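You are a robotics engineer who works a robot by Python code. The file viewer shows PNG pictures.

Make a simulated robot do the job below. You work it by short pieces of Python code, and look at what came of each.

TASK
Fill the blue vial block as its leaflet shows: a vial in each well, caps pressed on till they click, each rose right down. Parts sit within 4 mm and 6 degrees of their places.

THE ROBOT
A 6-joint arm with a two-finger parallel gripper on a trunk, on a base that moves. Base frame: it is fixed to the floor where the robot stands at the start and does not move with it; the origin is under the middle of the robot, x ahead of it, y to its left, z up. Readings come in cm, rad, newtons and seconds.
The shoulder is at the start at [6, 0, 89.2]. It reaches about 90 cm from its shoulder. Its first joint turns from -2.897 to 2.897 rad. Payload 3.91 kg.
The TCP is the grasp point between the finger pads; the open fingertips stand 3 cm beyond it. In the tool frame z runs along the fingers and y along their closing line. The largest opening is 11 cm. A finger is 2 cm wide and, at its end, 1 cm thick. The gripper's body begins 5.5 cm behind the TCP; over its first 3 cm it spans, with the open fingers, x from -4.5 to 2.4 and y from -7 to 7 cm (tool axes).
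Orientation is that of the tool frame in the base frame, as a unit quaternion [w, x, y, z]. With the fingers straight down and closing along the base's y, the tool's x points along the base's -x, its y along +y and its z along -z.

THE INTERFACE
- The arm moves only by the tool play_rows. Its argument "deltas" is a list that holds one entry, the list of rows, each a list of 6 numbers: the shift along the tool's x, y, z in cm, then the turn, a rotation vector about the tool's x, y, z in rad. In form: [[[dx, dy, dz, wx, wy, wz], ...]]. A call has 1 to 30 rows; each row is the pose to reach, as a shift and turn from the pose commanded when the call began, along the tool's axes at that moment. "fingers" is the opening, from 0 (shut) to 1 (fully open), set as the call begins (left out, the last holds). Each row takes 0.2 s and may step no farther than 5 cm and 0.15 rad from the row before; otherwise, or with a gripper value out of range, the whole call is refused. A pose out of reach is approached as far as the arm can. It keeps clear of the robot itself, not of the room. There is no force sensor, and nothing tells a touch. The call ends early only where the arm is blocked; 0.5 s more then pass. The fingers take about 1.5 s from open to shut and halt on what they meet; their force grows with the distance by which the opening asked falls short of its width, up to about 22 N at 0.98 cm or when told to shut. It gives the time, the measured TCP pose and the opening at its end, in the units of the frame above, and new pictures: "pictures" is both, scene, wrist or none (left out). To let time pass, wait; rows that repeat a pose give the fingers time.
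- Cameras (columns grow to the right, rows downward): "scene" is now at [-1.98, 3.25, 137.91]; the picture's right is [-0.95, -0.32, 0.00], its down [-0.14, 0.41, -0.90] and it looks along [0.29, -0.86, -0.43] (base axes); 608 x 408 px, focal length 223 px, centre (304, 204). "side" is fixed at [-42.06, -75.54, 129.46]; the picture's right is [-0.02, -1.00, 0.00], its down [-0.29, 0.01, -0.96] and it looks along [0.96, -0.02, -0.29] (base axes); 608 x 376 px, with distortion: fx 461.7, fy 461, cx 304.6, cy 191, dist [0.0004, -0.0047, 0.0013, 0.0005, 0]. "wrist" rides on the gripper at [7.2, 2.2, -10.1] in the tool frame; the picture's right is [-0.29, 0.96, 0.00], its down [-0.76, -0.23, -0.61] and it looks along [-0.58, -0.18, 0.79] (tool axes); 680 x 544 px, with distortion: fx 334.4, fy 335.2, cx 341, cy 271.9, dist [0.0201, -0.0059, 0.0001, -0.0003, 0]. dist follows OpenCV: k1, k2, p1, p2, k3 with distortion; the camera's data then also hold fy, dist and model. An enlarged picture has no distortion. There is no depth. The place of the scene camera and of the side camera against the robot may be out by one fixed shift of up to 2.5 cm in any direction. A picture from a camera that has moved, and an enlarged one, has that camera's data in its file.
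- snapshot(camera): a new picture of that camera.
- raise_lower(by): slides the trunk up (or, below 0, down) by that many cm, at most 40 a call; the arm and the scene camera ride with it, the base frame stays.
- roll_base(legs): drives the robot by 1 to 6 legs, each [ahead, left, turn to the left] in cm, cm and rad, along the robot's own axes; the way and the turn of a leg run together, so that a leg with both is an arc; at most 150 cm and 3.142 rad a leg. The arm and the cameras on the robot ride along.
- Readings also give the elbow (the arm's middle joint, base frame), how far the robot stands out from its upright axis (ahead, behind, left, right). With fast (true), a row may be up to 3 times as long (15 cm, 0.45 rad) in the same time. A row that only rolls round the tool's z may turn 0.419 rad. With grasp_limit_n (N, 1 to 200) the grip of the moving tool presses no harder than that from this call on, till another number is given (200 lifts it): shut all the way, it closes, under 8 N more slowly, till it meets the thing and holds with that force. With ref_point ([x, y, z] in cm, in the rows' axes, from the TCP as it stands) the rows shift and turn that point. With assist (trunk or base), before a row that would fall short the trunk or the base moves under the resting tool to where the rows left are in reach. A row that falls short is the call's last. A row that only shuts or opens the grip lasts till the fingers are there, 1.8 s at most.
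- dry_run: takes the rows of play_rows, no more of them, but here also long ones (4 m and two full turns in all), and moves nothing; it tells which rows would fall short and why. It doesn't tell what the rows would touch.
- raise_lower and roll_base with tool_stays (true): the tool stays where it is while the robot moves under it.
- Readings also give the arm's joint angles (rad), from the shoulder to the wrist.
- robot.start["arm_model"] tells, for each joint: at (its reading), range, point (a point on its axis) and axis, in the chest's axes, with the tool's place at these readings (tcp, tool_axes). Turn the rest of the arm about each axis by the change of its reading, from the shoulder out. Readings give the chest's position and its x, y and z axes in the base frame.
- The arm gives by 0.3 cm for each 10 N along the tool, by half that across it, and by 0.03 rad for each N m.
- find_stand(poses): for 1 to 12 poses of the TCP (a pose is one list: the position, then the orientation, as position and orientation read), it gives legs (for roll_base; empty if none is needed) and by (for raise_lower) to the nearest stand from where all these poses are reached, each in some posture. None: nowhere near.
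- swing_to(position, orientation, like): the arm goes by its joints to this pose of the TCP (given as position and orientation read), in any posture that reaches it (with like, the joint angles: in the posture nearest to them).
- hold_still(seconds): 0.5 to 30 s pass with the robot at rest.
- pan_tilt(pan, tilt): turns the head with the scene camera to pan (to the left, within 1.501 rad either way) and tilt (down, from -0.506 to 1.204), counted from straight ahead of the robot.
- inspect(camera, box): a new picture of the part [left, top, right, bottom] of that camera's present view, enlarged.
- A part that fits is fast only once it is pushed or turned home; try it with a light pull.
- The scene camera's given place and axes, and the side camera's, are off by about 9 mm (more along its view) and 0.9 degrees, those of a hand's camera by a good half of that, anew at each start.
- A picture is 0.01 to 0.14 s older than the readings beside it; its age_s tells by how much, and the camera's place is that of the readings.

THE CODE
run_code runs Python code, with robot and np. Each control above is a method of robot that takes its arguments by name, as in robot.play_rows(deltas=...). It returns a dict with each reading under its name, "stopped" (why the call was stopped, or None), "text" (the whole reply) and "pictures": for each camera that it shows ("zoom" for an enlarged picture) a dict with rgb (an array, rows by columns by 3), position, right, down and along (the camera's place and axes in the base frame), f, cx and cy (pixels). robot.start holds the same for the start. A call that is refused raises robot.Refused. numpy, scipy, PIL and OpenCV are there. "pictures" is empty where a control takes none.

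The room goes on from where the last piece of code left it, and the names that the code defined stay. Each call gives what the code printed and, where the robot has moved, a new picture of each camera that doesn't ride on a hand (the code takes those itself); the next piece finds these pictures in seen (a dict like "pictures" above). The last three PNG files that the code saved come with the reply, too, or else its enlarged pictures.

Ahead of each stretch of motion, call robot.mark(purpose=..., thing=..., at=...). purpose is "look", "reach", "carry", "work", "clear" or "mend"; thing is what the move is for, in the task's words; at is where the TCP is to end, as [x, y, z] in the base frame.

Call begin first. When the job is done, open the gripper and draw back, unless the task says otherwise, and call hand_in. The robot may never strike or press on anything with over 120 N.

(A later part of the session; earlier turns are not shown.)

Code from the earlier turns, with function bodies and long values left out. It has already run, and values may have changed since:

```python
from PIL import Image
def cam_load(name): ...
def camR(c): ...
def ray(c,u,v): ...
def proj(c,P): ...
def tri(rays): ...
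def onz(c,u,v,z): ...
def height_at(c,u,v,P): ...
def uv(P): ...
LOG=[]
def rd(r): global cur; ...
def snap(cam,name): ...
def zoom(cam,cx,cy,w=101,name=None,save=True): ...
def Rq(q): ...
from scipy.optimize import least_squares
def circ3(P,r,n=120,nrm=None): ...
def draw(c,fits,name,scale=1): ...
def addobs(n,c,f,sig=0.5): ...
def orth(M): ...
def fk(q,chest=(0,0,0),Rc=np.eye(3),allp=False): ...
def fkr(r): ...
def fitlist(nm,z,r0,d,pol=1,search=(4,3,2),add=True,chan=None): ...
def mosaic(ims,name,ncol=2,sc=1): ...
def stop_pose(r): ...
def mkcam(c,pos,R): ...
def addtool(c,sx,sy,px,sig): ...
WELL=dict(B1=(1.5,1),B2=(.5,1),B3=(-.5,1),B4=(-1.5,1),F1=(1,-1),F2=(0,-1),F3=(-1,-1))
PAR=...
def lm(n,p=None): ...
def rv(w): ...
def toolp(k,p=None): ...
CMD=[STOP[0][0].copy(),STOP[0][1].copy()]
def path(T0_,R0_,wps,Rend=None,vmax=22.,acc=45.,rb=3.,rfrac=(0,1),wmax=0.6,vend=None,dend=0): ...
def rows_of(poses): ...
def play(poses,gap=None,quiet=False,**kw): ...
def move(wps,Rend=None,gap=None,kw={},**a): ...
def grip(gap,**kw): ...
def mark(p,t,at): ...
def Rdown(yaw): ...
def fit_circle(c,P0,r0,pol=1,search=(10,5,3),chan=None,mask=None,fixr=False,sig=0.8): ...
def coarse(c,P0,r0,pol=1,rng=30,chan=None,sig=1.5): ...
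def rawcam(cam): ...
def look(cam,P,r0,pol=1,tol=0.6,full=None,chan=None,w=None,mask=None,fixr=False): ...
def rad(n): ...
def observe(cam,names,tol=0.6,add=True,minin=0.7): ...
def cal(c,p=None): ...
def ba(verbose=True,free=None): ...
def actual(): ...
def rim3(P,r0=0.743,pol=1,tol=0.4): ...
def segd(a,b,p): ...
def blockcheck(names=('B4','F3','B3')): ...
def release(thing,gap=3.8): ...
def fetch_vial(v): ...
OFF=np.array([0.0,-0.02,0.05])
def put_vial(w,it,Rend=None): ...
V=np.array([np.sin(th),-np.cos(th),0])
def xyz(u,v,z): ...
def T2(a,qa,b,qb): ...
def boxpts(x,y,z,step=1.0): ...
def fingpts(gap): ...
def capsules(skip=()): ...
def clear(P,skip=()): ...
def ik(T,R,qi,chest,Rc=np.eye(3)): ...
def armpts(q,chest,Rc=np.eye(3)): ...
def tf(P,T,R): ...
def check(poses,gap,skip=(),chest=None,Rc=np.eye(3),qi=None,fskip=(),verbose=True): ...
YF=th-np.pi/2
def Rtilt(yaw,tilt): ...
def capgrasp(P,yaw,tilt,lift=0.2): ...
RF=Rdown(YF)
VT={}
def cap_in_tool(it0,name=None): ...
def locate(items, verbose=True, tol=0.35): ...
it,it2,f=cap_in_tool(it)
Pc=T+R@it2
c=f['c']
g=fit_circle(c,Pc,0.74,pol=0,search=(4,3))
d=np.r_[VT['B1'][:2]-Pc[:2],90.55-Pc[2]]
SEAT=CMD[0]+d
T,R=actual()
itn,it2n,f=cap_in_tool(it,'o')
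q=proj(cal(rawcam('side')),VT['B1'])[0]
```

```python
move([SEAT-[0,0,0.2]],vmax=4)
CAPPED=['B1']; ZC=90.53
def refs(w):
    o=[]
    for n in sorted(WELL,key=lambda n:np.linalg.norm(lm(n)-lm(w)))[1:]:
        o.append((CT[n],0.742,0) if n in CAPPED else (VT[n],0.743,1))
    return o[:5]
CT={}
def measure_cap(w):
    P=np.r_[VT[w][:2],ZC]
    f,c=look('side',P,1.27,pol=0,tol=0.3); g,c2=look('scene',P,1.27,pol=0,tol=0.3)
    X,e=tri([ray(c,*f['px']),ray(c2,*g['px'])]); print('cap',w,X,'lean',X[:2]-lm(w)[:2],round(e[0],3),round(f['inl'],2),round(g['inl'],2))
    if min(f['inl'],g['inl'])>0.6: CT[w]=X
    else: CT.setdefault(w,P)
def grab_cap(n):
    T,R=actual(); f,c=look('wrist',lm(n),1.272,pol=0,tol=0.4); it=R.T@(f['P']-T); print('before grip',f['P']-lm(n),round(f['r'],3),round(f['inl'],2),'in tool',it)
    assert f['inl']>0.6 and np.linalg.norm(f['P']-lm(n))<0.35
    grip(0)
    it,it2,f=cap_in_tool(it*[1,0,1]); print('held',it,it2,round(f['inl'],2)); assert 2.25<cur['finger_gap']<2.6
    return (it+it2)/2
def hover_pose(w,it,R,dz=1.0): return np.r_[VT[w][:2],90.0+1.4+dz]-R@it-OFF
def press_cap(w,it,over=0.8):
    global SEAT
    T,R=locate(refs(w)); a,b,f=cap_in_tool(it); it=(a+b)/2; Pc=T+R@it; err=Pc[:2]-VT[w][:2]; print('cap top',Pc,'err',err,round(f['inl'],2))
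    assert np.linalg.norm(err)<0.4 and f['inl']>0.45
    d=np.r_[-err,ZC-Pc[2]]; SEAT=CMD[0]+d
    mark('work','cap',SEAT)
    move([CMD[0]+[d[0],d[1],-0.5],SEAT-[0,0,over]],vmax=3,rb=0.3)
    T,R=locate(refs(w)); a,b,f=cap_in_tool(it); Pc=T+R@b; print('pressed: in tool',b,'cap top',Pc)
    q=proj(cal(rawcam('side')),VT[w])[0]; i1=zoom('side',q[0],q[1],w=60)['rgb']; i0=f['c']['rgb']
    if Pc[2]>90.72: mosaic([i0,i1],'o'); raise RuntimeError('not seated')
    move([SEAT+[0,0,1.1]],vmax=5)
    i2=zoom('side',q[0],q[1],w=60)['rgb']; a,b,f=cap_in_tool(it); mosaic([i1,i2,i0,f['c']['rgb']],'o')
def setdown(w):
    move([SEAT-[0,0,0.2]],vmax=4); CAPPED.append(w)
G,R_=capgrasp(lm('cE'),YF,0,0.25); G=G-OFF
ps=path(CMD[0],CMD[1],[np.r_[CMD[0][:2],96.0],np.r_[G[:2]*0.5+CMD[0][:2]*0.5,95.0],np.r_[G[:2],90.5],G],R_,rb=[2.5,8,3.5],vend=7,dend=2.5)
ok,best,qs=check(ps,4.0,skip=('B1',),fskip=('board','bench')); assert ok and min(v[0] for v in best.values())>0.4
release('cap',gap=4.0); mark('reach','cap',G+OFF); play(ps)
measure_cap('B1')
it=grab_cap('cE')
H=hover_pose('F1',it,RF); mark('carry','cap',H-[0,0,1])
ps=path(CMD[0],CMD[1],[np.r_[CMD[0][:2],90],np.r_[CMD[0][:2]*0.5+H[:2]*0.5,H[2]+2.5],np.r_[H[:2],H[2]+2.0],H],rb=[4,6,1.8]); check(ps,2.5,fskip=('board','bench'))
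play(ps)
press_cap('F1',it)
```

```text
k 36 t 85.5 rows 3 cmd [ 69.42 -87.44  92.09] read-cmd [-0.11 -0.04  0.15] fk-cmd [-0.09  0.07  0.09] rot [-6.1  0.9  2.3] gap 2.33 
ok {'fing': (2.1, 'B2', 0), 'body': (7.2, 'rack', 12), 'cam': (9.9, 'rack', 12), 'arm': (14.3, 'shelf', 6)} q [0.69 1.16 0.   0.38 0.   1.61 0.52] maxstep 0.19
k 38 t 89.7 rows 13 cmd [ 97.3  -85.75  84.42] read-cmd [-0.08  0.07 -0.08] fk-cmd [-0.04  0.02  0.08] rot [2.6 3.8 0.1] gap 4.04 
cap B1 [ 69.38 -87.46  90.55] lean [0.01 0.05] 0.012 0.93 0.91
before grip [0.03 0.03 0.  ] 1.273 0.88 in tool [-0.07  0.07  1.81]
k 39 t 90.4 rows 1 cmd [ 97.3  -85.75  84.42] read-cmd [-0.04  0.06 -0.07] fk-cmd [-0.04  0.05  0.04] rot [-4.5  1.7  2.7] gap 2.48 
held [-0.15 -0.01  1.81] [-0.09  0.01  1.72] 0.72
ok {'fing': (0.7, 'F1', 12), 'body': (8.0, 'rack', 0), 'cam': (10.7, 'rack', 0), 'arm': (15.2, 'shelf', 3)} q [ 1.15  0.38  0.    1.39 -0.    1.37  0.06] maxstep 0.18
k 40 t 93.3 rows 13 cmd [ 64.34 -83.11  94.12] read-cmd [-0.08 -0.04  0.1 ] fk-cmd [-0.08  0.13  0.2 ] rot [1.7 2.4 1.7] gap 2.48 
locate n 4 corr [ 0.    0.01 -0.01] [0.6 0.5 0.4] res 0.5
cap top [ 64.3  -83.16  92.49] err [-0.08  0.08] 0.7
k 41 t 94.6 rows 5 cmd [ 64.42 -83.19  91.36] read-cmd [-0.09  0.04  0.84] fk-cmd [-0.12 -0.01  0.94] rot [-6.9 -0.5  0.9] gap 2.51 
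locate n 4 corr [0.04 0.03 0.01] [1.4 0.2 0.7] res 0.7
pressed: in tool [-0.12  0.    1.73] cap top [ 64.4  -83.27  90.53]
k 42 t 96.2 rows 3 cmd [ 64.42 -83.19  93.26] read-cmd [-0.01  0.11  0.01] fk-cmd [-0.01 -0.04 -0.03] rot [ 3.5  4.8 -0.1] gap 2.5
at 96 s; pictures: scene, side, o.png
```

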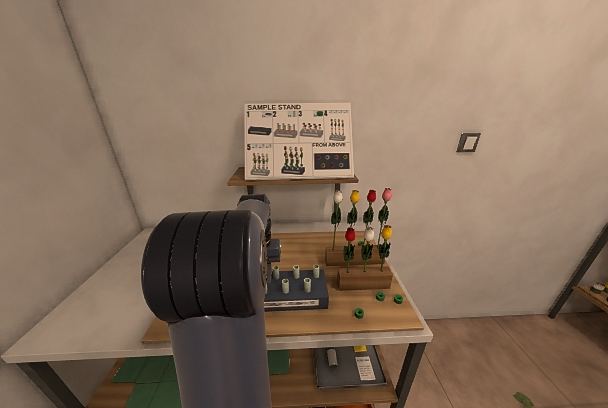

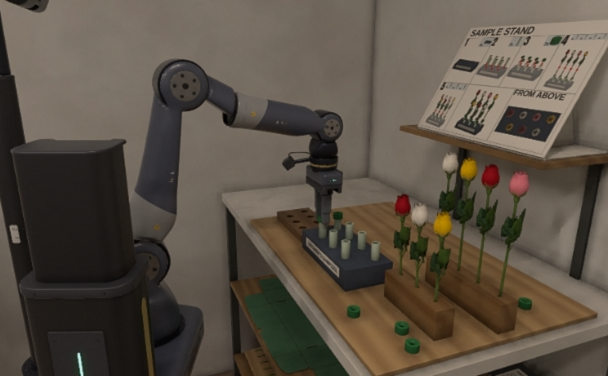

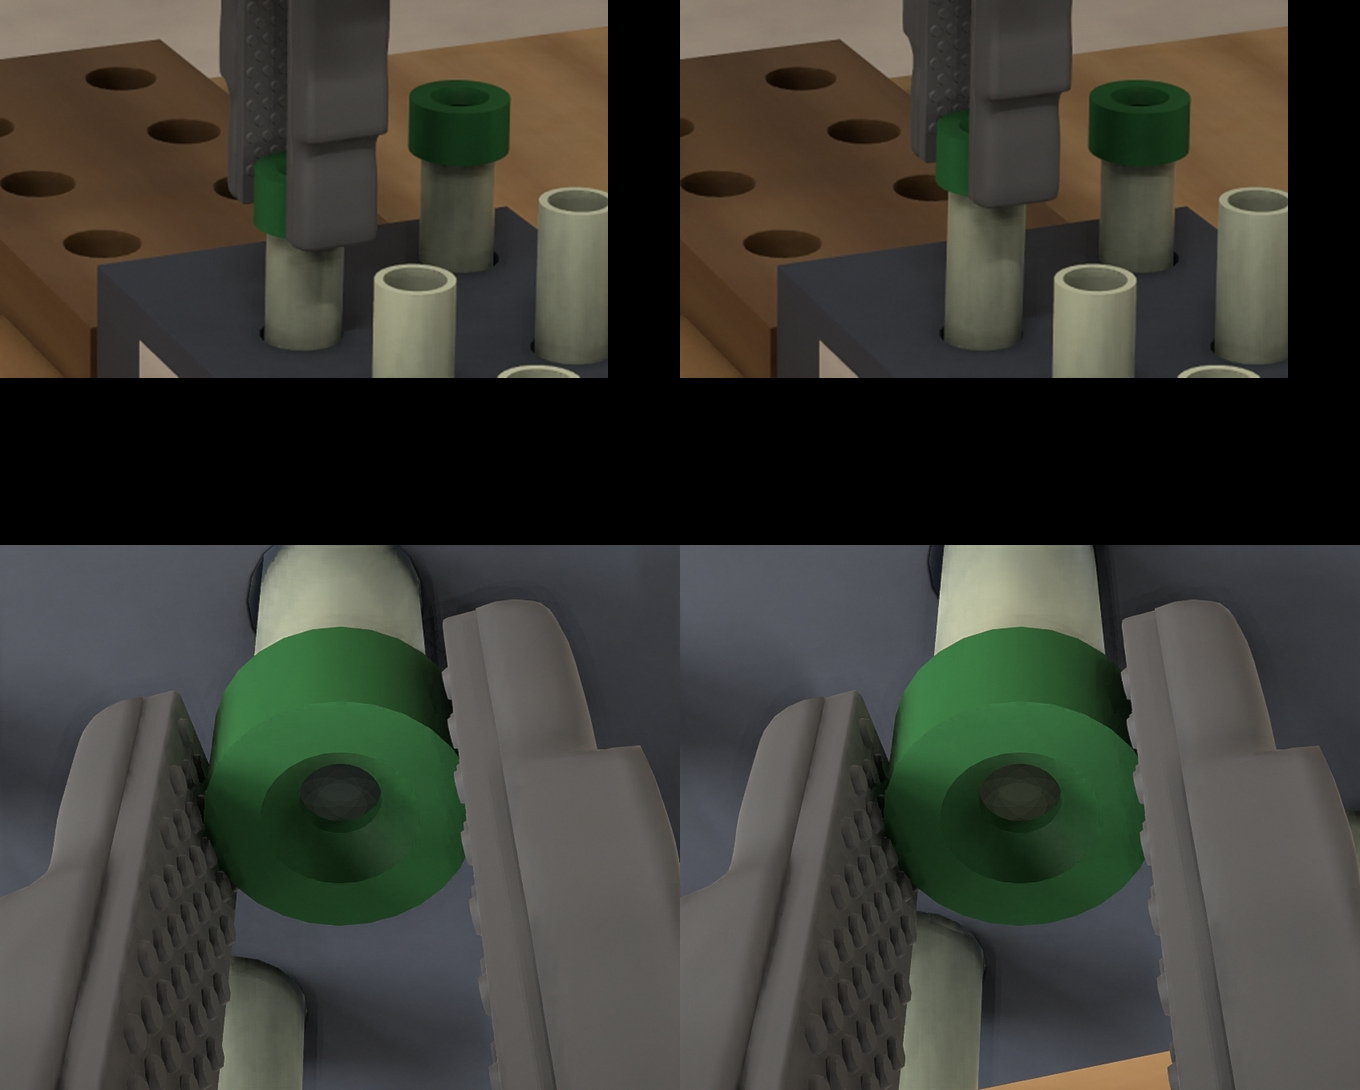

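```python
G,R_=capgrasp(lm('cG'),YF+0.2,0.65,0.22); G=G-OFF
S0=SEAT-[0,0,0.2]
ps=path(S0,CMD[1],[np.r_[S0[:2],96.5],np.r_[G[:2]*0.5+S0[:2]*0.5,95.0],G+[0,0,5.5]-R_[:,2]*1.0,G],R_,rb=[2.5,8,3.5],vend=6,dend=2.5,rfrac=(0.1,0.8))
ok,best,qs=check(ps,4.0,skip=('F1',),fskip=('board','bench')); assert ok and min(v[0] for v in best.values())>0.4
setdown('F1')
print(robot.dry_run(deltas=[rows_of(ps)])['text'])
release('cap',gap=4.0); mark('reach','cap',G+OFF); play(ps)
measure_cap('F1')
T,R=actual(); f,c=look('wrist',lm('cG'),1.272,pol=0,tol=0.5); it=R.T@(f['P']-T); print(f['P']-lm('cG'),round(f['r'],3),round(f['inl'],2),'in tool',it,'planned',R_.T@(lm('cG')-G-OFF))
Image.fromarray(draw(c,[f],None)).save('o.png')
q=proj(cal(rawcam('side')),lm('cG'))[0]; p=zoom('side',q[0],q[1],w=60,name='s_z')
```

```text
ok {'fing': (2.1, 'F2', 0), 'body': (5.5, 'shelf', 11), 'cam': (4.3, 'board', 15), 'arm': (4.5, 'shelf', 12)} q [ 0.93  1.23  0.    0.36 -0.06  0.91  0.1 ] maxstep 0.21
k 43 t 97.1 rows 3 cmd [ 64.42 -83.19  91.96] read-cmd [ 0.03 -0.05  0.24] fk-cmd [-0.07 -0.06  0.25] rot [ 2.1  3.  -0.7] gap 2.5 
every row is in reach
k 45 t 101.7 rows 16 cmd [  93.09 -108.02   84.38] read-cmd [-0.07  0.03  0.14] fk-cmd [0.07 0.01 0.09] rot [ 4.2  2.  -3.3] gap 3.99 
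cap F1 [ 64.39 -83.2   90.55] lean [0.06 0.02] 0.001 0.9 0.93
[ 0.1  -0.21  0.  ] 1.284 0.86 in tool [-0.05 -0.04  2.41] planned [0.13 0.   2.2 ]
at 102 s; pictures: scene, side, o.png, s_z.png
```

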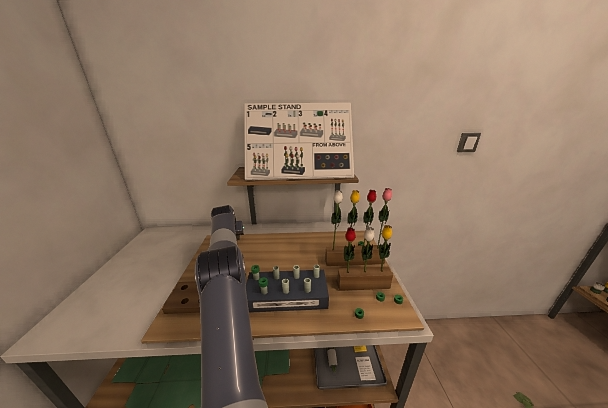

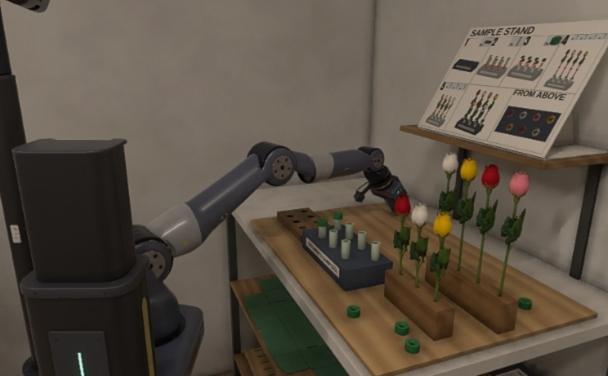

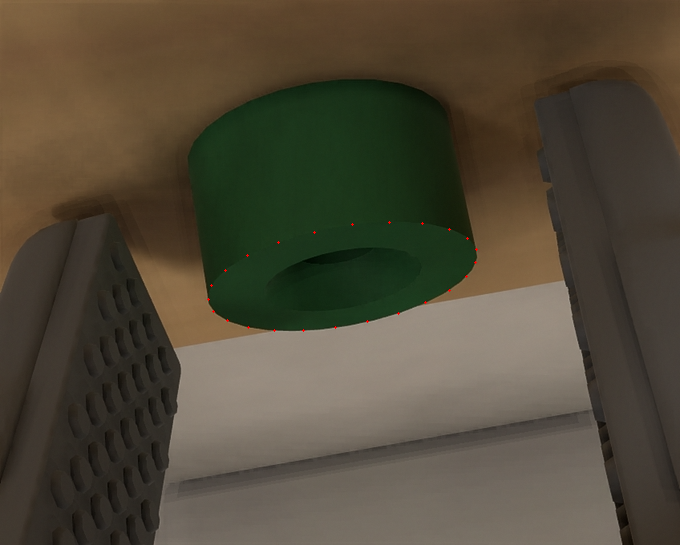

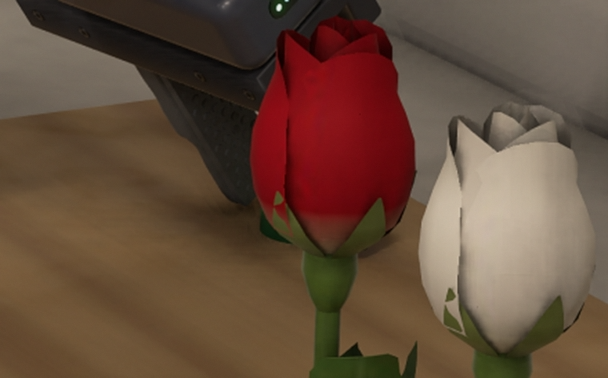

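```python
RC=1.269
grip(0)
a,it,f=cap_in_tool(np.array([0.04,0,2.27])); print('held',a,it,round(f['inl'],2),f['r']); assert 2.25<cur['finger_gap']<2.6
RG=Rtilt(YF,0.65)
H=hover_pose('B2',it,RG); mark('carry','cap',H-[0,0,1])
ps=path(CMD[0],CMD[1],[CMD[0]+[0,0,4]-V*1,np.r_[CMD[0][:2]*0.55+H[:2]*0.45,H[2]+2.2],np.r_[H[:2],H[2]+2.0],H],RG,rb=[3,6,1.8],rfrac=(0.1,0.8)); ok,best,qs=check(ps,2.5,fskip=('board','bench'))
assert ok and min(v[0] for v in best.values())>0.3
play(ps)
T,R=locate(refs('B2')); a,b,f=cap_in_tool(it,'o'); print(a,b,f['inl'],'cap top',T+R@b,'vial',VT['B2'])
q=proj(cal(rawcam('side')),VT['B2'])[0]; p=zoom('side',q[0],q[1]-3,w=60,name='s_z')
p=snap('wrist','w')
```

```text
k 46 t 102.5 rows 1 cmd [  93.09 -108.02   84.38] read-cmd [-0.04  0.06  0.12] fk-cmd [ 0.04 -0.    0.11] rot [-2.3  0.  -4.4] gap 2.47 
held [-0.04 -0.02  2.33] [-0.   -0.    2.27] 0.65 1.2762763920160725
ok {'fing': (0.8, 'B2', 12), 'body': (6.3, 'F2', 12), 'cam': (5.1, 'board', 0), 'arm': (5.3, 'shelf', 1)} q [ 1.22  0.21  0.    1.73  0.02  0.55 -0.03] maxstep 0.19
k 47 t 106.3 rows 13 cmd [ 62.97 -88.51  94.15] read-cmd [0.07 0.08 0.19] fk-cmd [-0.02  0.14  0.25] rot [ 2.8 -3.8  0.4] gap 2.46 
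locate n 4 corr [ 0.04  0.02 -0.08] [ 1.2  0.9 -0.7] res 0.2
[ 0.01 -0.02  2.26] [-0.1  -0.05  2.44] 0.6 cap top [ 63.54 -89.84  92.4 ] vial [ 63.45 -89.81  89.99]
at 106 s; pictures: scene, side, o.png, s_z.png, w.png
```

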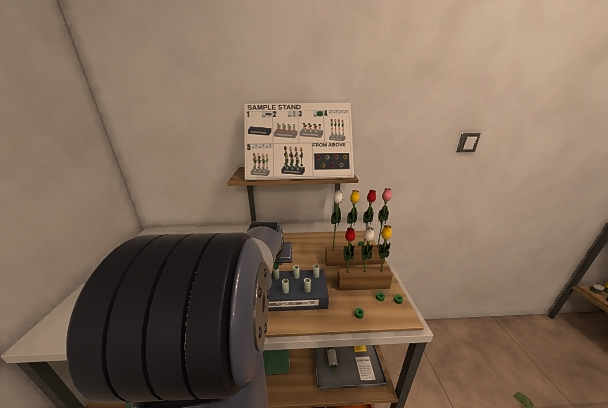

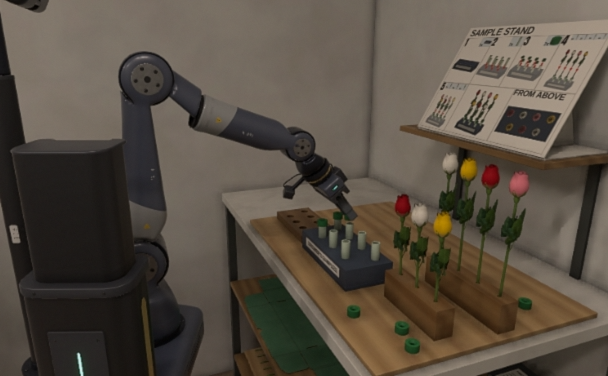

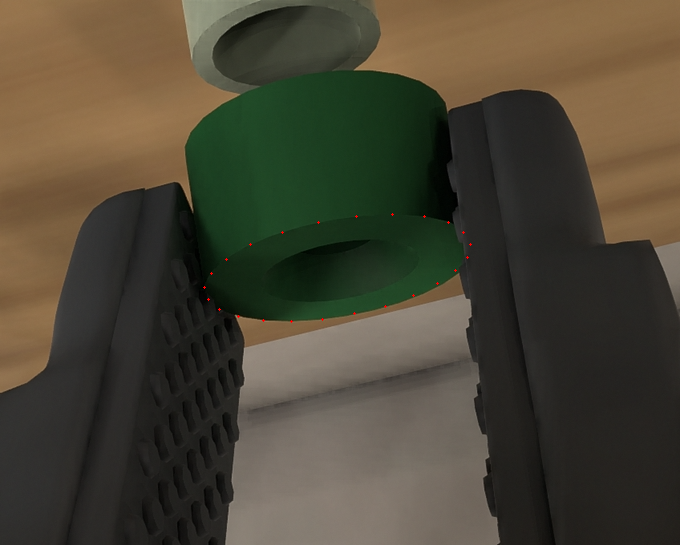

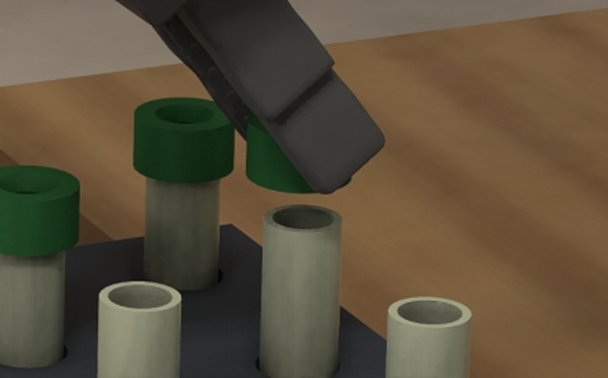

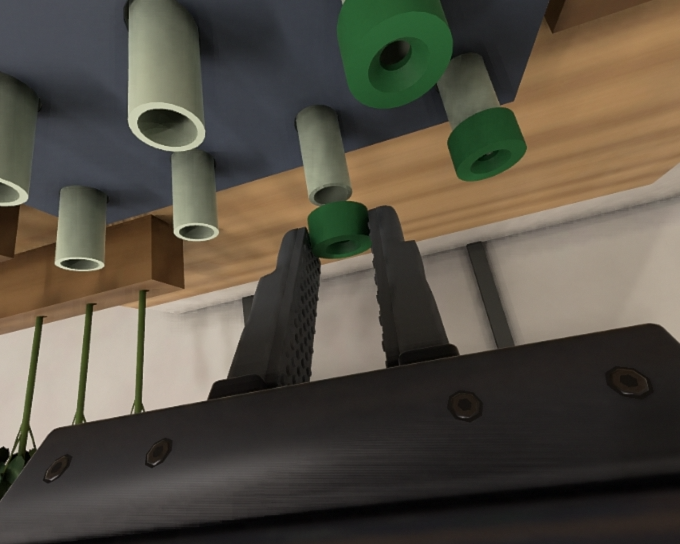

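```python
def do_press(w,err,ztop,it,over=0.8,fwd=0.0):
    global SEAT
    d=np.r_[-np.array(err),ZC-ztop]; SEAT=CMD[0]+d
    h=CMD[1][:,2]*[1,1,0]; h=h/max(np.linalg.norm(h),1e-6)
    mark('work','cap',SEAT)
    move([CMD[0]+[d[0],d[1],-0.5],SEAT+[0,0,0.3],SEAT-[0,0,over]+h*fwd],vmax=3,rb=0.3)
    T,R=locate(refs(w)); a,b,f=cap_in_tool(it); Pc=T+R@(a+b)/2; print('pressed: in tool',a,b,'cap top',Pc,'deflection',T-CMD[0])
    q=proj(cal(rawcam('side')),VT[w])[0]; i1=zoom('side',q[0],q[1],w=60)['rgb']; i0=f['c']['rgb']
    if Pc[2]>90.75: mosaic([i0,i1],'o'); raise RuntimeError('not seated')
    move([SEAT+[0,0,1.1]],vmax=5)
    i2=zoom('side',q[0],q[1],w=60)['rgb']; a,b,f=cap_in_tool(it); mosaic([i1,i2,i0,f['c']['rgb']],'o')
ZC=90.55
it=0.7*a+0.3*b
do_press('B2',(0.05,0.11),92.46,it,over=0.72,fwd=0.1)
```

```text
k 48 t 107.5 rows 5 cmd [ 62.96 -88.71  91.52] read-cmd [-0.14  0.01  0.82] fk-cmd [-0.07  0.15  0.84] rot [-7.  -6.4  0.2] gap 2.47 
locate n 4 corr [ 0.04  0.01 -0.03] [2.5 0.4 0.1] res 0.3
pressed: in tool [-0.04 -0.01  2.33] [-0.23 -0.07  2.64] cap top [ 63.44 -90.15  90.44] deflection [-0.06  0.09  0.8 ]
k 49 t 108.5 rows 3 cmd [ 62.92 -88.62  93.34] read-cmd [-0.01 -0.14 -0.  ] fk-cmd [-0.06 -0.1   0.16] rot [ 3.9 -1.9  0.7] gap 2.46
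at 108 s; pictures: scene, side, o.png
```

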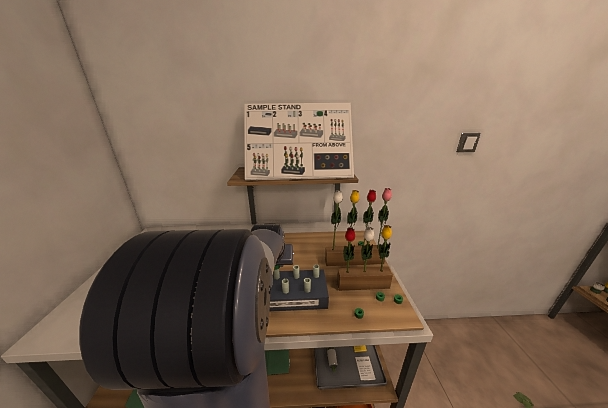

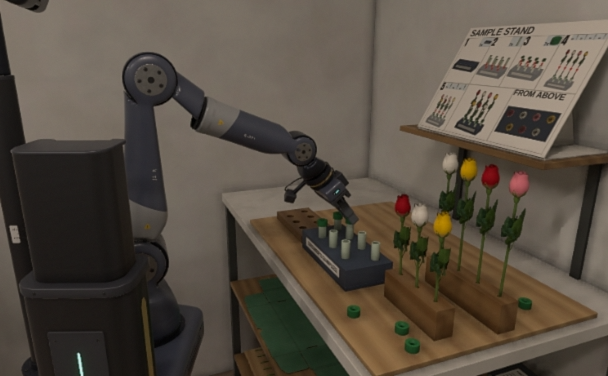

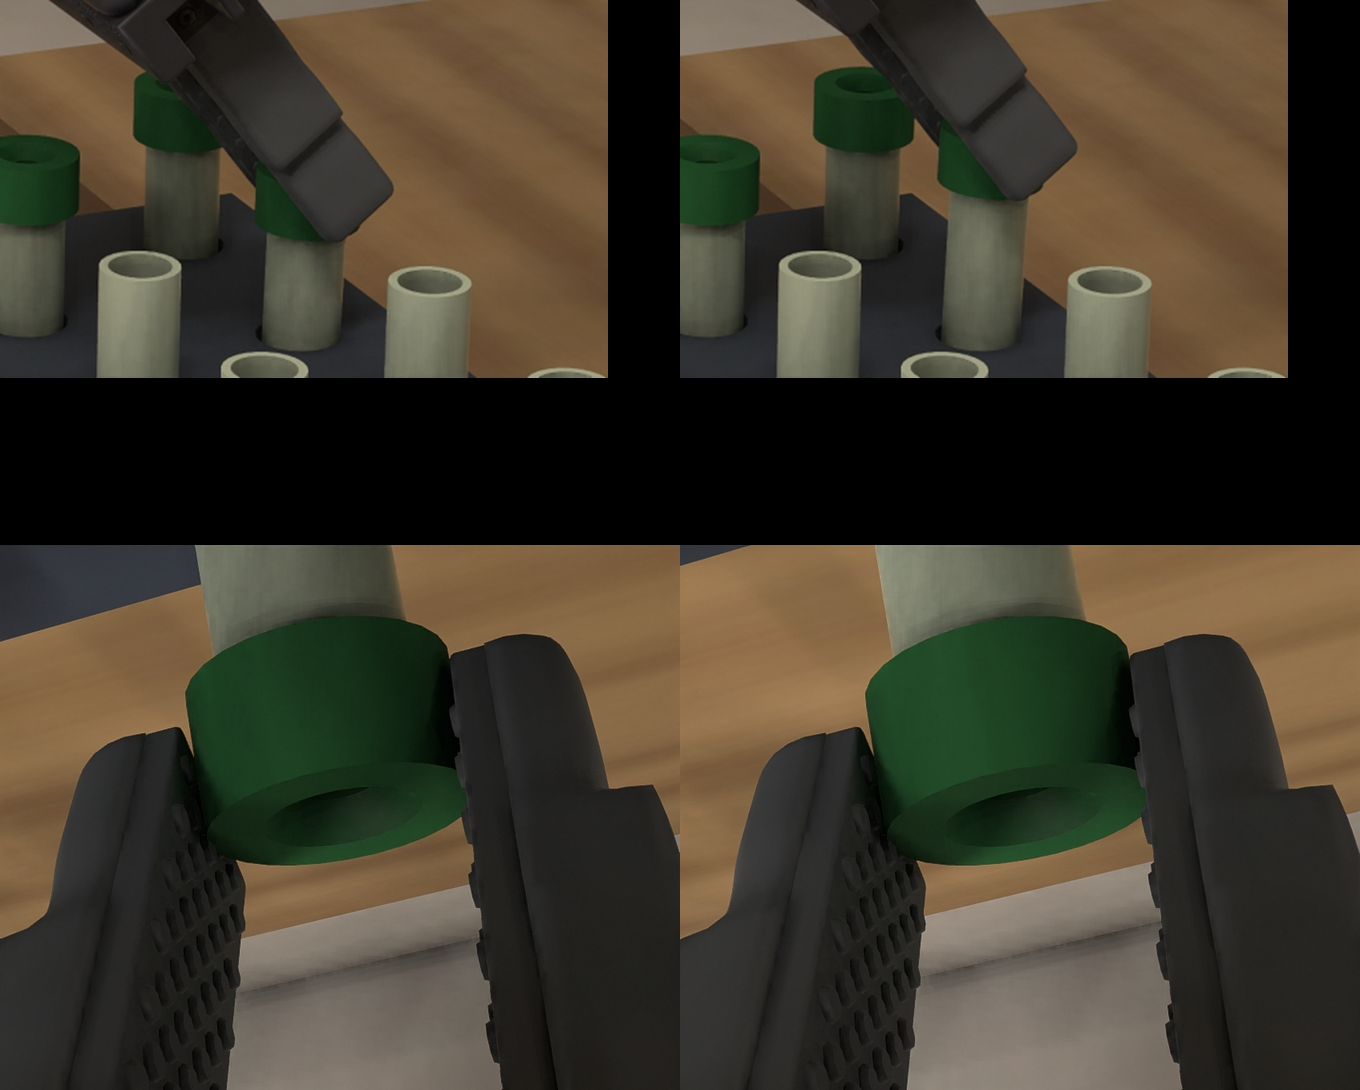

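```python
def go_cap(n,prev,tilt,via,yaw=None):
    G,R_=capgrasp(lm(n),YF if yaw is None else yaw,tilt,0.22); G=G-OFF
    S0=SEAT-[0,0,0.2]
    ps=path(S0,CMD[1],[np.r_[S0[:2],96.5]]+via+[G+[0,0,6.0]-V*1.0,G],R_,rb=[2.5]+[7]*len(via)+[3.5],vend=6,dend=2.5,rfrac=(0.1,0.8))
    ok,best,qs=check(ps,4.0,skip=(prev,),fskip=('board','bench')); assert ok and min(v[0] for v in best.values())>0.7
    setdown(prev); release('cap',gap=4.0); mark('reach','cap',G+OFF); play(ps)
    measure_cap(prev)
    T,R=actual(); f,c=look('wrist',lm(n),1.272,pol=0,tol=0.5)
    Pr=c['position']+(f['P']-c['position'])*RC/f['r']; it=R.T@((f['P']+Pr)/2-T)
    print(f['P']-lm(n),round(f['r'],3),round(f['inl'],2),'in tool',R.T@(f['P']-T),R.T@(Pr-T),'planned',R_.T@(lm(n)-G-OFF))
    assert f['inl']>0.6 and np.linalg.norm(f['P']-lm(n))<0.35
    grip(0)
    a,b,f=cap_in_tool(it*[1,0,1]); print('held',a,b,round(f['inl'],2)); assert 2.25<cur['finger_gap']<2.6
    return 0.75*a+0.25*b
def carry_cap(w,it,via,Rend=None):
    Rend=CMD[1] if Rend is None else Rend
    H=hover_pose(w,it,Rend); mark('carry','cap',H-[0,0,1])
    ps=path(CMD[0],CMD[1],[CMD[0]+[0,0,7]-V*1]+via+[np.r_[H[:2],H[2]+2.0],H],Rend,rb=[3.5]+[7]*len(via)+[1.8],rfrac=(0.1,0.8))
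    ok,best,qs=check(ps,2.5,fskip=('board','bench')); assert ok and min(v[0] for v in best.values())>0.3
    play(ps)
    T,R=locate(refs(w)); a,b,f=cap_in_tool(it); it=0.8*a+0.2*b; Pc=T+R@it; err=Pc[:2]-VT[w][:2]; print(a,b,round(f['inl'],2),'cap top',Pc,'err',err)
    assert np.linalg.norm(err)<0.4 and f['inl']>0.45
    return it,err,Pc[2]
it=go_cap('cA','B2',0.3,[xyz(14,95,96)])
it,err,zt=carry_cap('B3',it,[xyz(11,97,96.5)])
do_press('B3',err,zt,it,over=0.75,fwd=0.03)
```

```text
ok {'fing': (2.0, 'B3', 0), 'body': (5.0, 'F1', 0), 'cam': (7.4, 'F1', 0), 'arm': (10.3, 'Srbloom', 13)} q [ 1.88  0.42  0.    1.68  0.25  0.82 -0.83] maxstep 0.13
k 50 t 109.3 rows 3 cmd [ 62.92 -88.62  92.04] read-cmd [-0.04  0.1   0.41] fk-cmd [ 0.01 -0.03  0.41] rot [-0.2 -3.9  0.1] gap 2.46 
k 52 t 113.2 rows 14 cmd [ 36.54 -87.33  84.55] read-cmd [ 0.01 -0.01  0.06] fk-cmd [-0.03  0.05  0.12] rot [ 3.9 -3.5 -2.2] gap 3.98 
cap B2 [ 63.95 -89.86  90.49] lean [ 0.56 -0.1 ] 0.149 0.61 0.18
[-0.04  0.05  0.  ] 1.267 0.88 in tool [ 0.08 -0.04  2.11] [ 0.07 -0.04  2.12] planned [ 0.06 -0.    2.07]
k 53 t 113.9 rows 1 cmd [ 36.54 -87.33  84.55] read-cmd [-0.03 -0.05  0.01] fk-cmd [-0.05 -0.02  0.14] rot [ 4.2 -3.6 -1.1] gap 2.39 
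held [ 0.03 -0.01  2.13] [0.08 0.01 2.05] 0.7
ok {'fing': (0.9, 'B3', 10), 'body': (3.5, 'Srbloom', 6), 'cam': (10.4, 'F2', 10), 'arm': (10.5, 'Srbloom', 0)} q [ 1.37  0.38  0.    1.42  0.05  1.05 -0.18] maxstep 0.12
k 54 t 116.5 rows 11 cmd [ 57.19 -91.46  94.38] read-cmd [-0.   -0.08 -0.01] fk-cmd [ 0.06 -0.05  0.14] rot [ 3.  -2.8 -1. ] gap 2.39 
locate n 4 corr [ 0.02  0.02 -0.02] [-2.4 -4.9 -2.7] res 3.3
[ 0.04 -0.    2.11] [0.1  0.01 2.01] 0.74 cap top [ 57.45 -92.03  92.41] err [ 0.06 -0.  ]
k 55 t 118.0 rows 5 cmd [ 57.15 -91.48  91.76] read-cmd [-0.16 -0.04  0.63] fk-cmd [-0.1  -0.04  0.71] rot [-6.3 -5.7 -1.1] gap 2.35 
locate n 4 corr [0.09 0.02 0.01] [-3.2 -3.1 -1. ] res 3.5
pressed: in tool [-0.04 -0.02  2.12] [0.08 0.02 1.92] cap top [ 57.32 -92.06  90.52] deflection [-0.04 -0.02  0.68]
k 56 t 119.0 rows 3 cmd [ 57.14 -91.46  93.61] read-cmd [-0.07 -0.06 -0.01] fk-cmd [-0.03 -0.05  0.19] rot [-0.4 -3.2 -2.4] gap 2.32
at 119 s; pictures: scene, side, o.png
```

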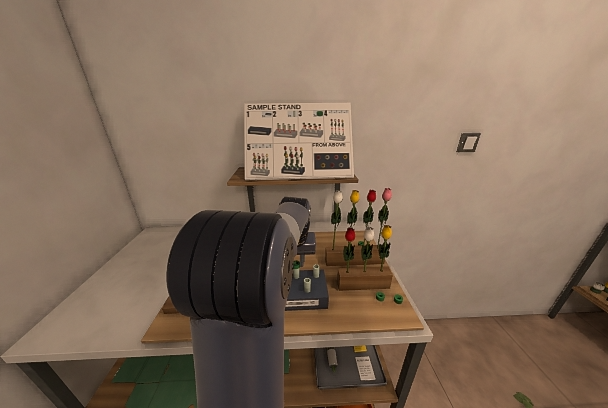

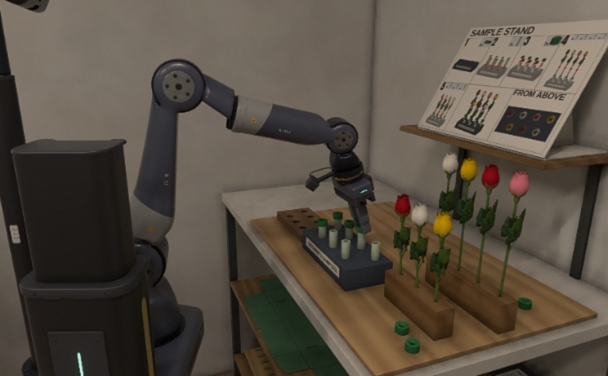

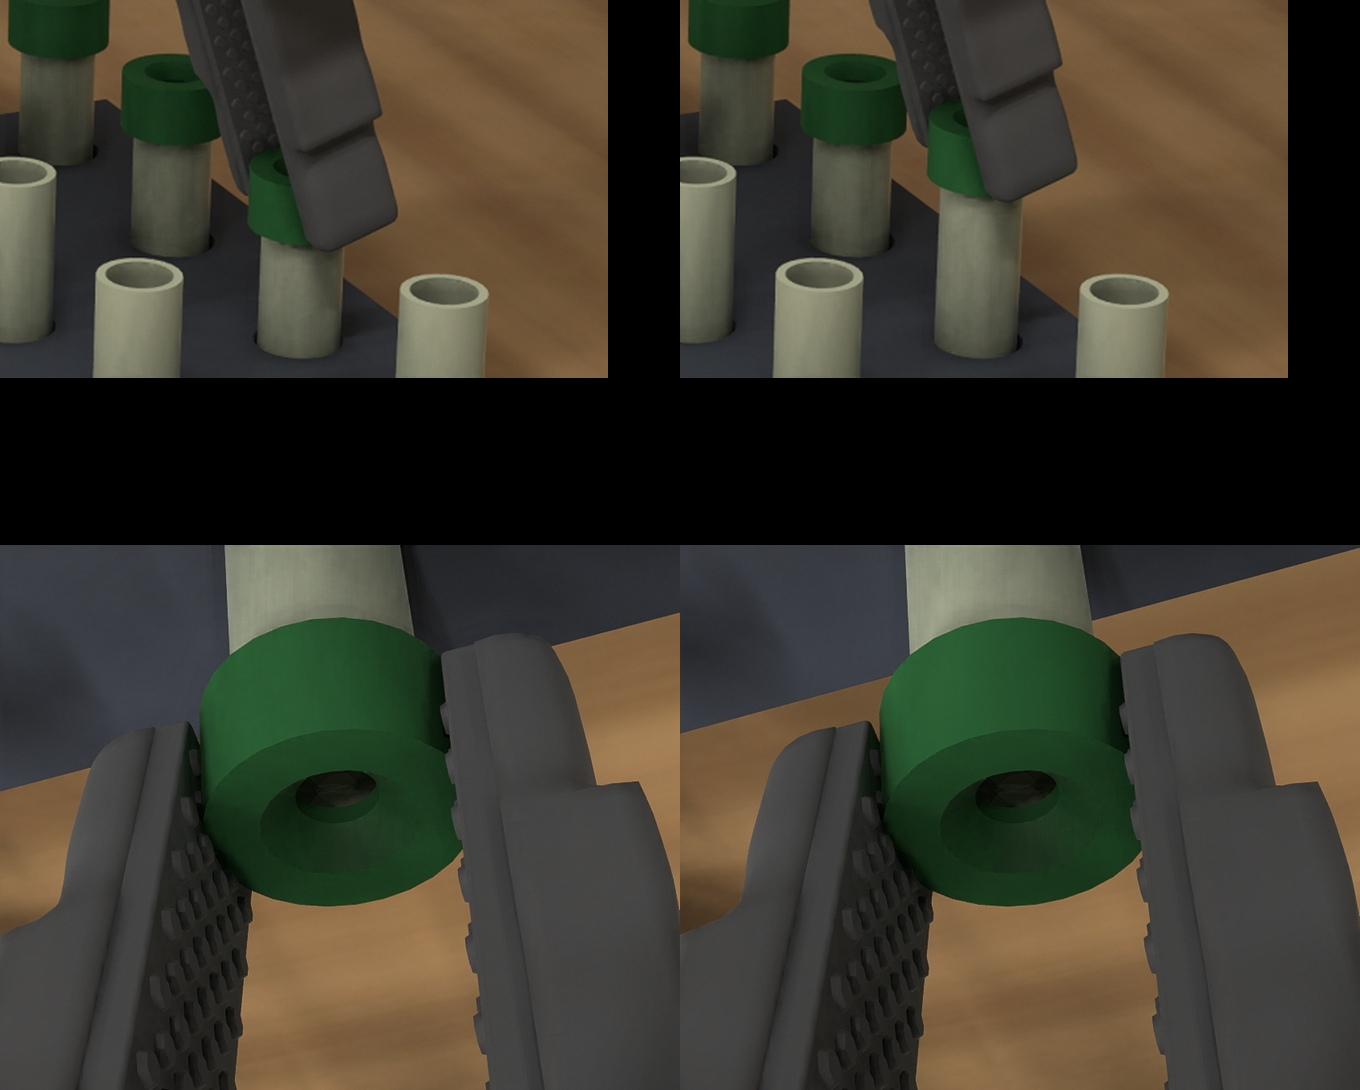

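```python
CT.pop('B2')
def measure_cap(w):
    P=np.r_[VT[w][:2],ZC]
    f,c=look('side',P,1.27,pol=0,tol=0.3); g,c2=look('scene',P,1.27,pol=0,tol=0.3)
    if f is None or g is None: print('cap',w,'hidden'); return
    X,e=tri([ray(c,*f['px']),ray(c2,*g['px'])]); print('cap',w,X,'lean',X[:2]-lm(w)[:2],round(e[0],3),round(f['inl'],2),round(g['inl'],2))
    if min(f['inl'],g['inl'])>0.6 and e[0]<0.05: CT[w]=X
def refs(w):
    o=[]
    for n in sorted(WELL,key=lambda n:np.linalg.norm(lm(n)-lm(w)))[1:]:
        if n in CT: o.append((CT[n],0.742,0))
        elif n not in CAPPED: o.append((VT[n],0.743,1))
    return o[:5]
it=go_cap('cB','B3',0.42,[xyz(11,96.5,96)])
it,err,zt=carry_cap('B4',it,[xyz(12,96.5,96.5)])
do_press('B4',err,zt,it,over=0.75,fwd=0.05)
```

```text
ok {'fing': (2.0, 'B4', 0), 'body': (2.2, 'Swleaf', 12), 'cam': (7.9, 'board', 13), 'arm': (7.7, 'Swbloom', 13)} q [ 1.98  0.61  0.    1.41  0.39  0.84 -0.99] maxstep 0.14
k 57 t 119.8 rows 3 cmd [ 57.14 -91.46  92.31] read-cmd [-0.06 -0.03  0.08] fk-cmd [ 0.02 -0.04  0.31] rot [-1.6 -3.5 -3.3] gap 2.32 
k 59 t 123.9 rows 14 cmd [ 30.75 -95.22  84.54] read-cmd [-0.06 -0.12  0.15] fk-cmd [0.12 0.08 0.11] rot [ 2.8 -3.2  2.1] gap 4.01 
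cap B3 [ 57.38 -91.77  90.6 ] lean [-0.04  0.25] 0.09 0.4 0.33
[-0.02  0.    0.  ] 1.27 0.97 in tool [ 0.14 -0.05  2.19] [ 0.15 -0.05  2.18] planned [0.09 0.   2.13]
k 60 t 124.8 rows 1 cmd [ 30.75 -95.22  84.54] read-cmd [-0.13 -0.03  0.06] fk-cmd [0.05 0.11 0.11] rot [ 3.  -5.4  1.6] gap 2.49 
held [ 0.05 -0.01  2.23] [0.08 0.01 2.17] 0.73
ok {'fing': (0.9, 'B4', 11), 'body': (1.9, 'Srbloom', 9), 'cam': (8.6, 'board', 0), 'arm': (7.9, 'Swbloom', 0)} q [ 1.54  0.36  0.    1.46  0.16  0.93 -0.4 ] maxstep 0.11
k 61 t 127.6 rows 12 cmd [ 51.11 -93.43  94.4 ] read-cmd [-0.05  0.07  0.18] fk-cmd [0.01 0.15 0.06] rot [ 1.4 -0.5 -1.2] gap 2.48 
locate n 1 corr [ 0.   -0.05  0.02] [-0. -0. -0.] res 0.0
[ 0.06 -0.    2.22] [0.09 0.01 2.17] 0.79 cap top [ 51.39 -94.16  92.5 ] err [-0.02  0.09]
k 62 t 129.0 rows 5 cmd [ 51.15 -93.56  91.7 ] read-cmd [-0.07 -0.04  0.83] fk-cmd [0.02 0.1  0.78] rot [-14.8  -3.6   0. ] gap 2.5 
locate n 1 corr [0.05 0.03 0.  ] [ 0.  -0.  -0.1] res 0.0
pressed: in tool [ 0.03 -0.01  2.22] [-0.   -0.02  2.27] cap top [ 51.49 -94.39  90.46] deflection [0.03 0.06 0.81]
k 63 t 130.0 rows 3 cmd [ 51.13 -93.51  93.55] read-cmd [-0.05 -0.05  0.03] fk-cmd [-0.07  0.03  0.12] rot [-0.4 -0.7 -1.6] gap 2.45
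at 130 s; pictures: scene, side, o.png
```

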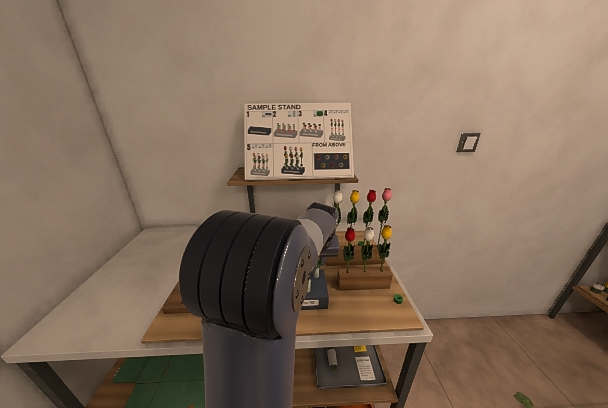

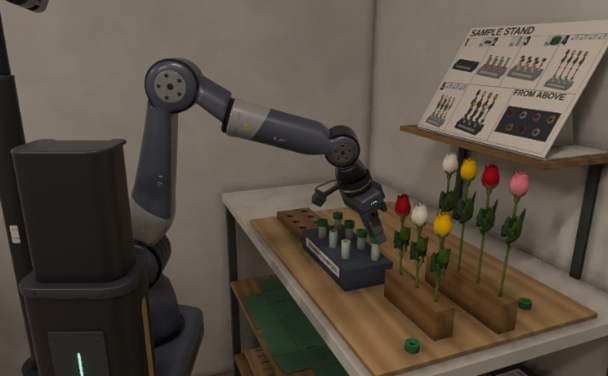

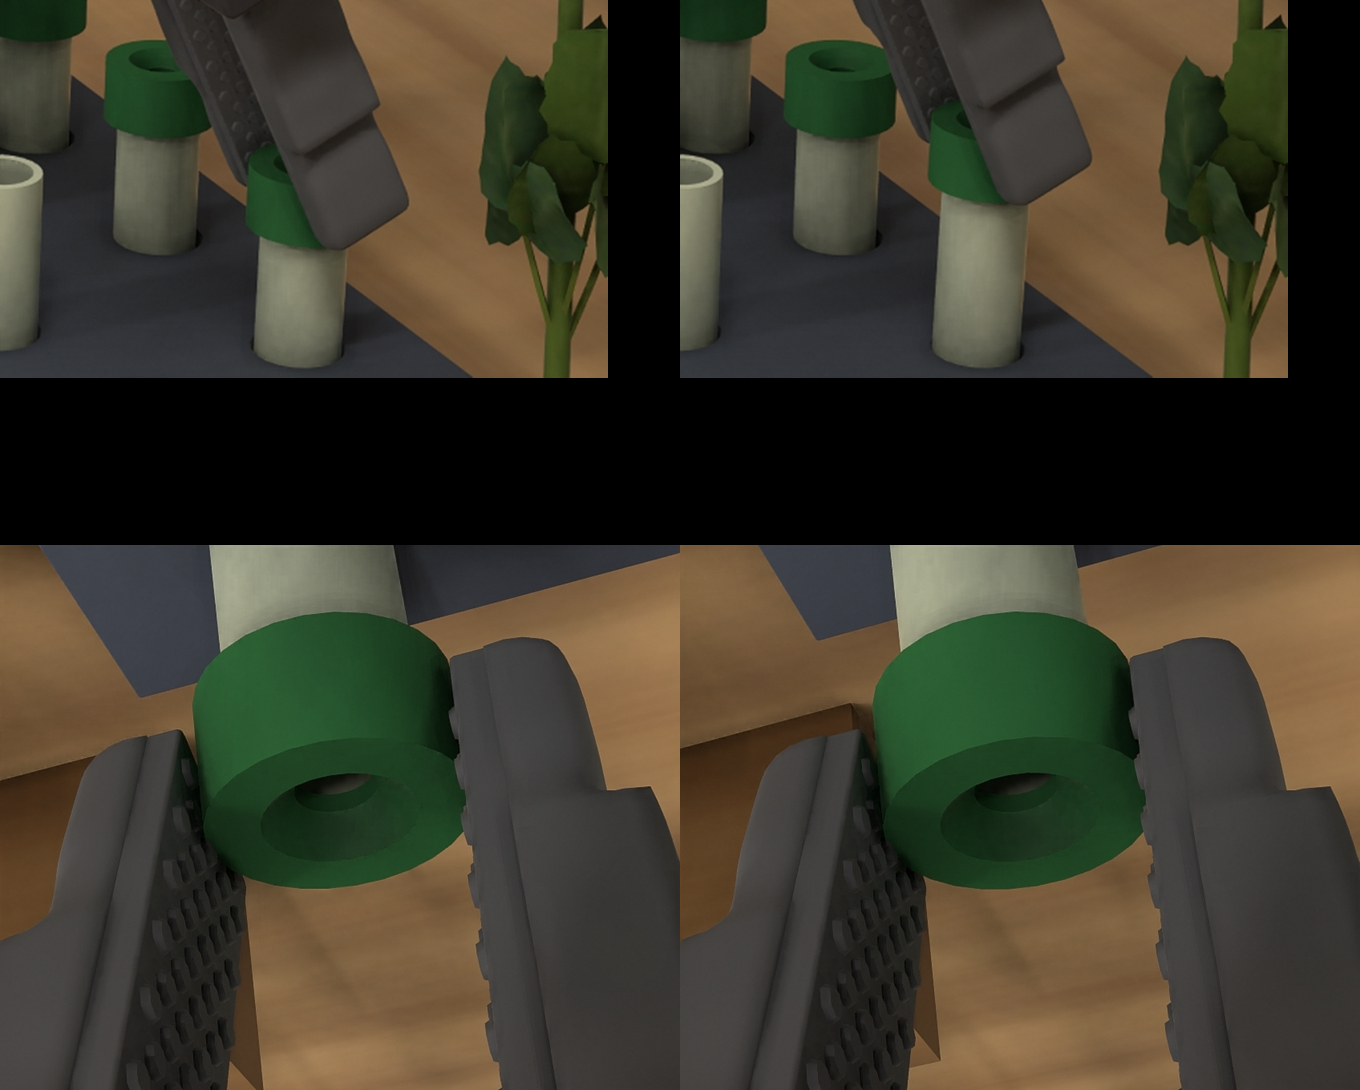

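```python
it=go_cap('cC','B4',0.38,[xyz(13,96,96)])
for w in ['B2','B3']: measure_cap(w)
it,err,zt=carry_cap('F2',it,[xyz(10,95.5,96.5)])
do_press('F2',err,zt,it,over=0.75,fwd=0.03)
```

```text
ok {'fing': (2.1, 'B3', 0), 'body': (1.9, 'Srbloom', 2), 'cam': (8.6, 'F3', 0), 'arm': (8.6, 'Sybloom', 14)} q [ 2.06  0.69  0.    1.27  0.35  0.95 -1.02] maxstep 0.11
k 64 t 130.7 rows 3 cmd [ 51.13 -93.51  92.25] read-cmd [ 0.04 -0.05  0.23] fk-cmd [-0.02  0.01  0.37] rot [-1.5 -2.5 -0.6] gap 2.45 
k 66 t 135.6 rows 15 cmd [ 25.48 -95.93  84.55] read-cmd [ 0.02 -0.05  0.09] fk-cmd [-0.   -0.01  0.25] rot [-1.7 -1.8  4.6] gap 3.96 
cap B4 [ 51.43 -94.12  90.43] lean [-0.    0.16] 0.136 0.37 0.83
[-0.05 -0.04  0.  ] 1.277 0.89 in tool [ 0.12 -0.07  2.23] [ 0.16 -0.05  2.16] planned [0.08 0.   2.11]
k 67 t 136.4 rows 1 cmd [ 25.48 -95.93  84.55] read-cmd [-0.09  0.06 -0.05] fk-cmd [-0.01  0.1   0.14] rot [-0.4 -2.4  4.6] gap 2.47 
held [-0.01 -0.05  2.25] [-0.01 -0.05  2.26] 0.61
cap B2 [ 63.53 -89.89  90.25] lean [ 0.14 -0.13] 0.095 0.31 0.93
cap B3 [ 57.36 -91.71  90.45] lean [-0.06  0.32] 0.251 0.58 0.93
ok {'fing': (0.9, 'F2', 13), 'body': (3.6, 'Syleaf', 0), 'cam': (9.4, 'board', 0), 'arm': (8.8, 'Sybloom', 0)} q [ 1.31  0.17  0.    1.68  0.05  0.91 -0.12] maxstep 0.14
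k 68 t 140.1 rows 14 cmd [ 58.16 -84.65  94.44] read-cmd [ 0.07 -0.1   0.16] fk-cmd [-0.02  0.04  0.32] rot [-2.3 -2.   3.7] gap 2.47 
locate n 3 corr [ 0.02  0.06 -0.07] [ 0.2  1.2 -0. ] res 0.2
[-0.02 -0.04  2.26] [ 0.01 -0.04  2.21] 0.62 cap top [ 58.48 -85.43  92.53] err [0.06 0.05]
k 69 t 141.4 rows 5 cmd [ 58.12 -84.73  91.71] read-cmd [0.09 0.02 0.73] fk-cmd [-0.18 -0.03  0.87] rot [-14.3  -4.    2.8] gap 2.47 
locate n 3 corr [ 0.01 -0.01 -0.02] [0.1 0.9 0.3] res 0.1
pressed: in tool [-0.05 -0.02  2.26] [0.12 0.03 2.  ] cap top [ 58.36 -85.48  90.5 ] deflection [-0.04 -0.01  0.77]
k 70 t 142.5 rows 3 cmd [ 58.11 -84.7   93.56] read-cmd [-0.1  -0.09  0.02] fk-cmd [-0.15 -0.    0.12] rot [-0.1 -0.6  4.6] gap 2.46
at 143 s; pictures: scene, side, o.png
```

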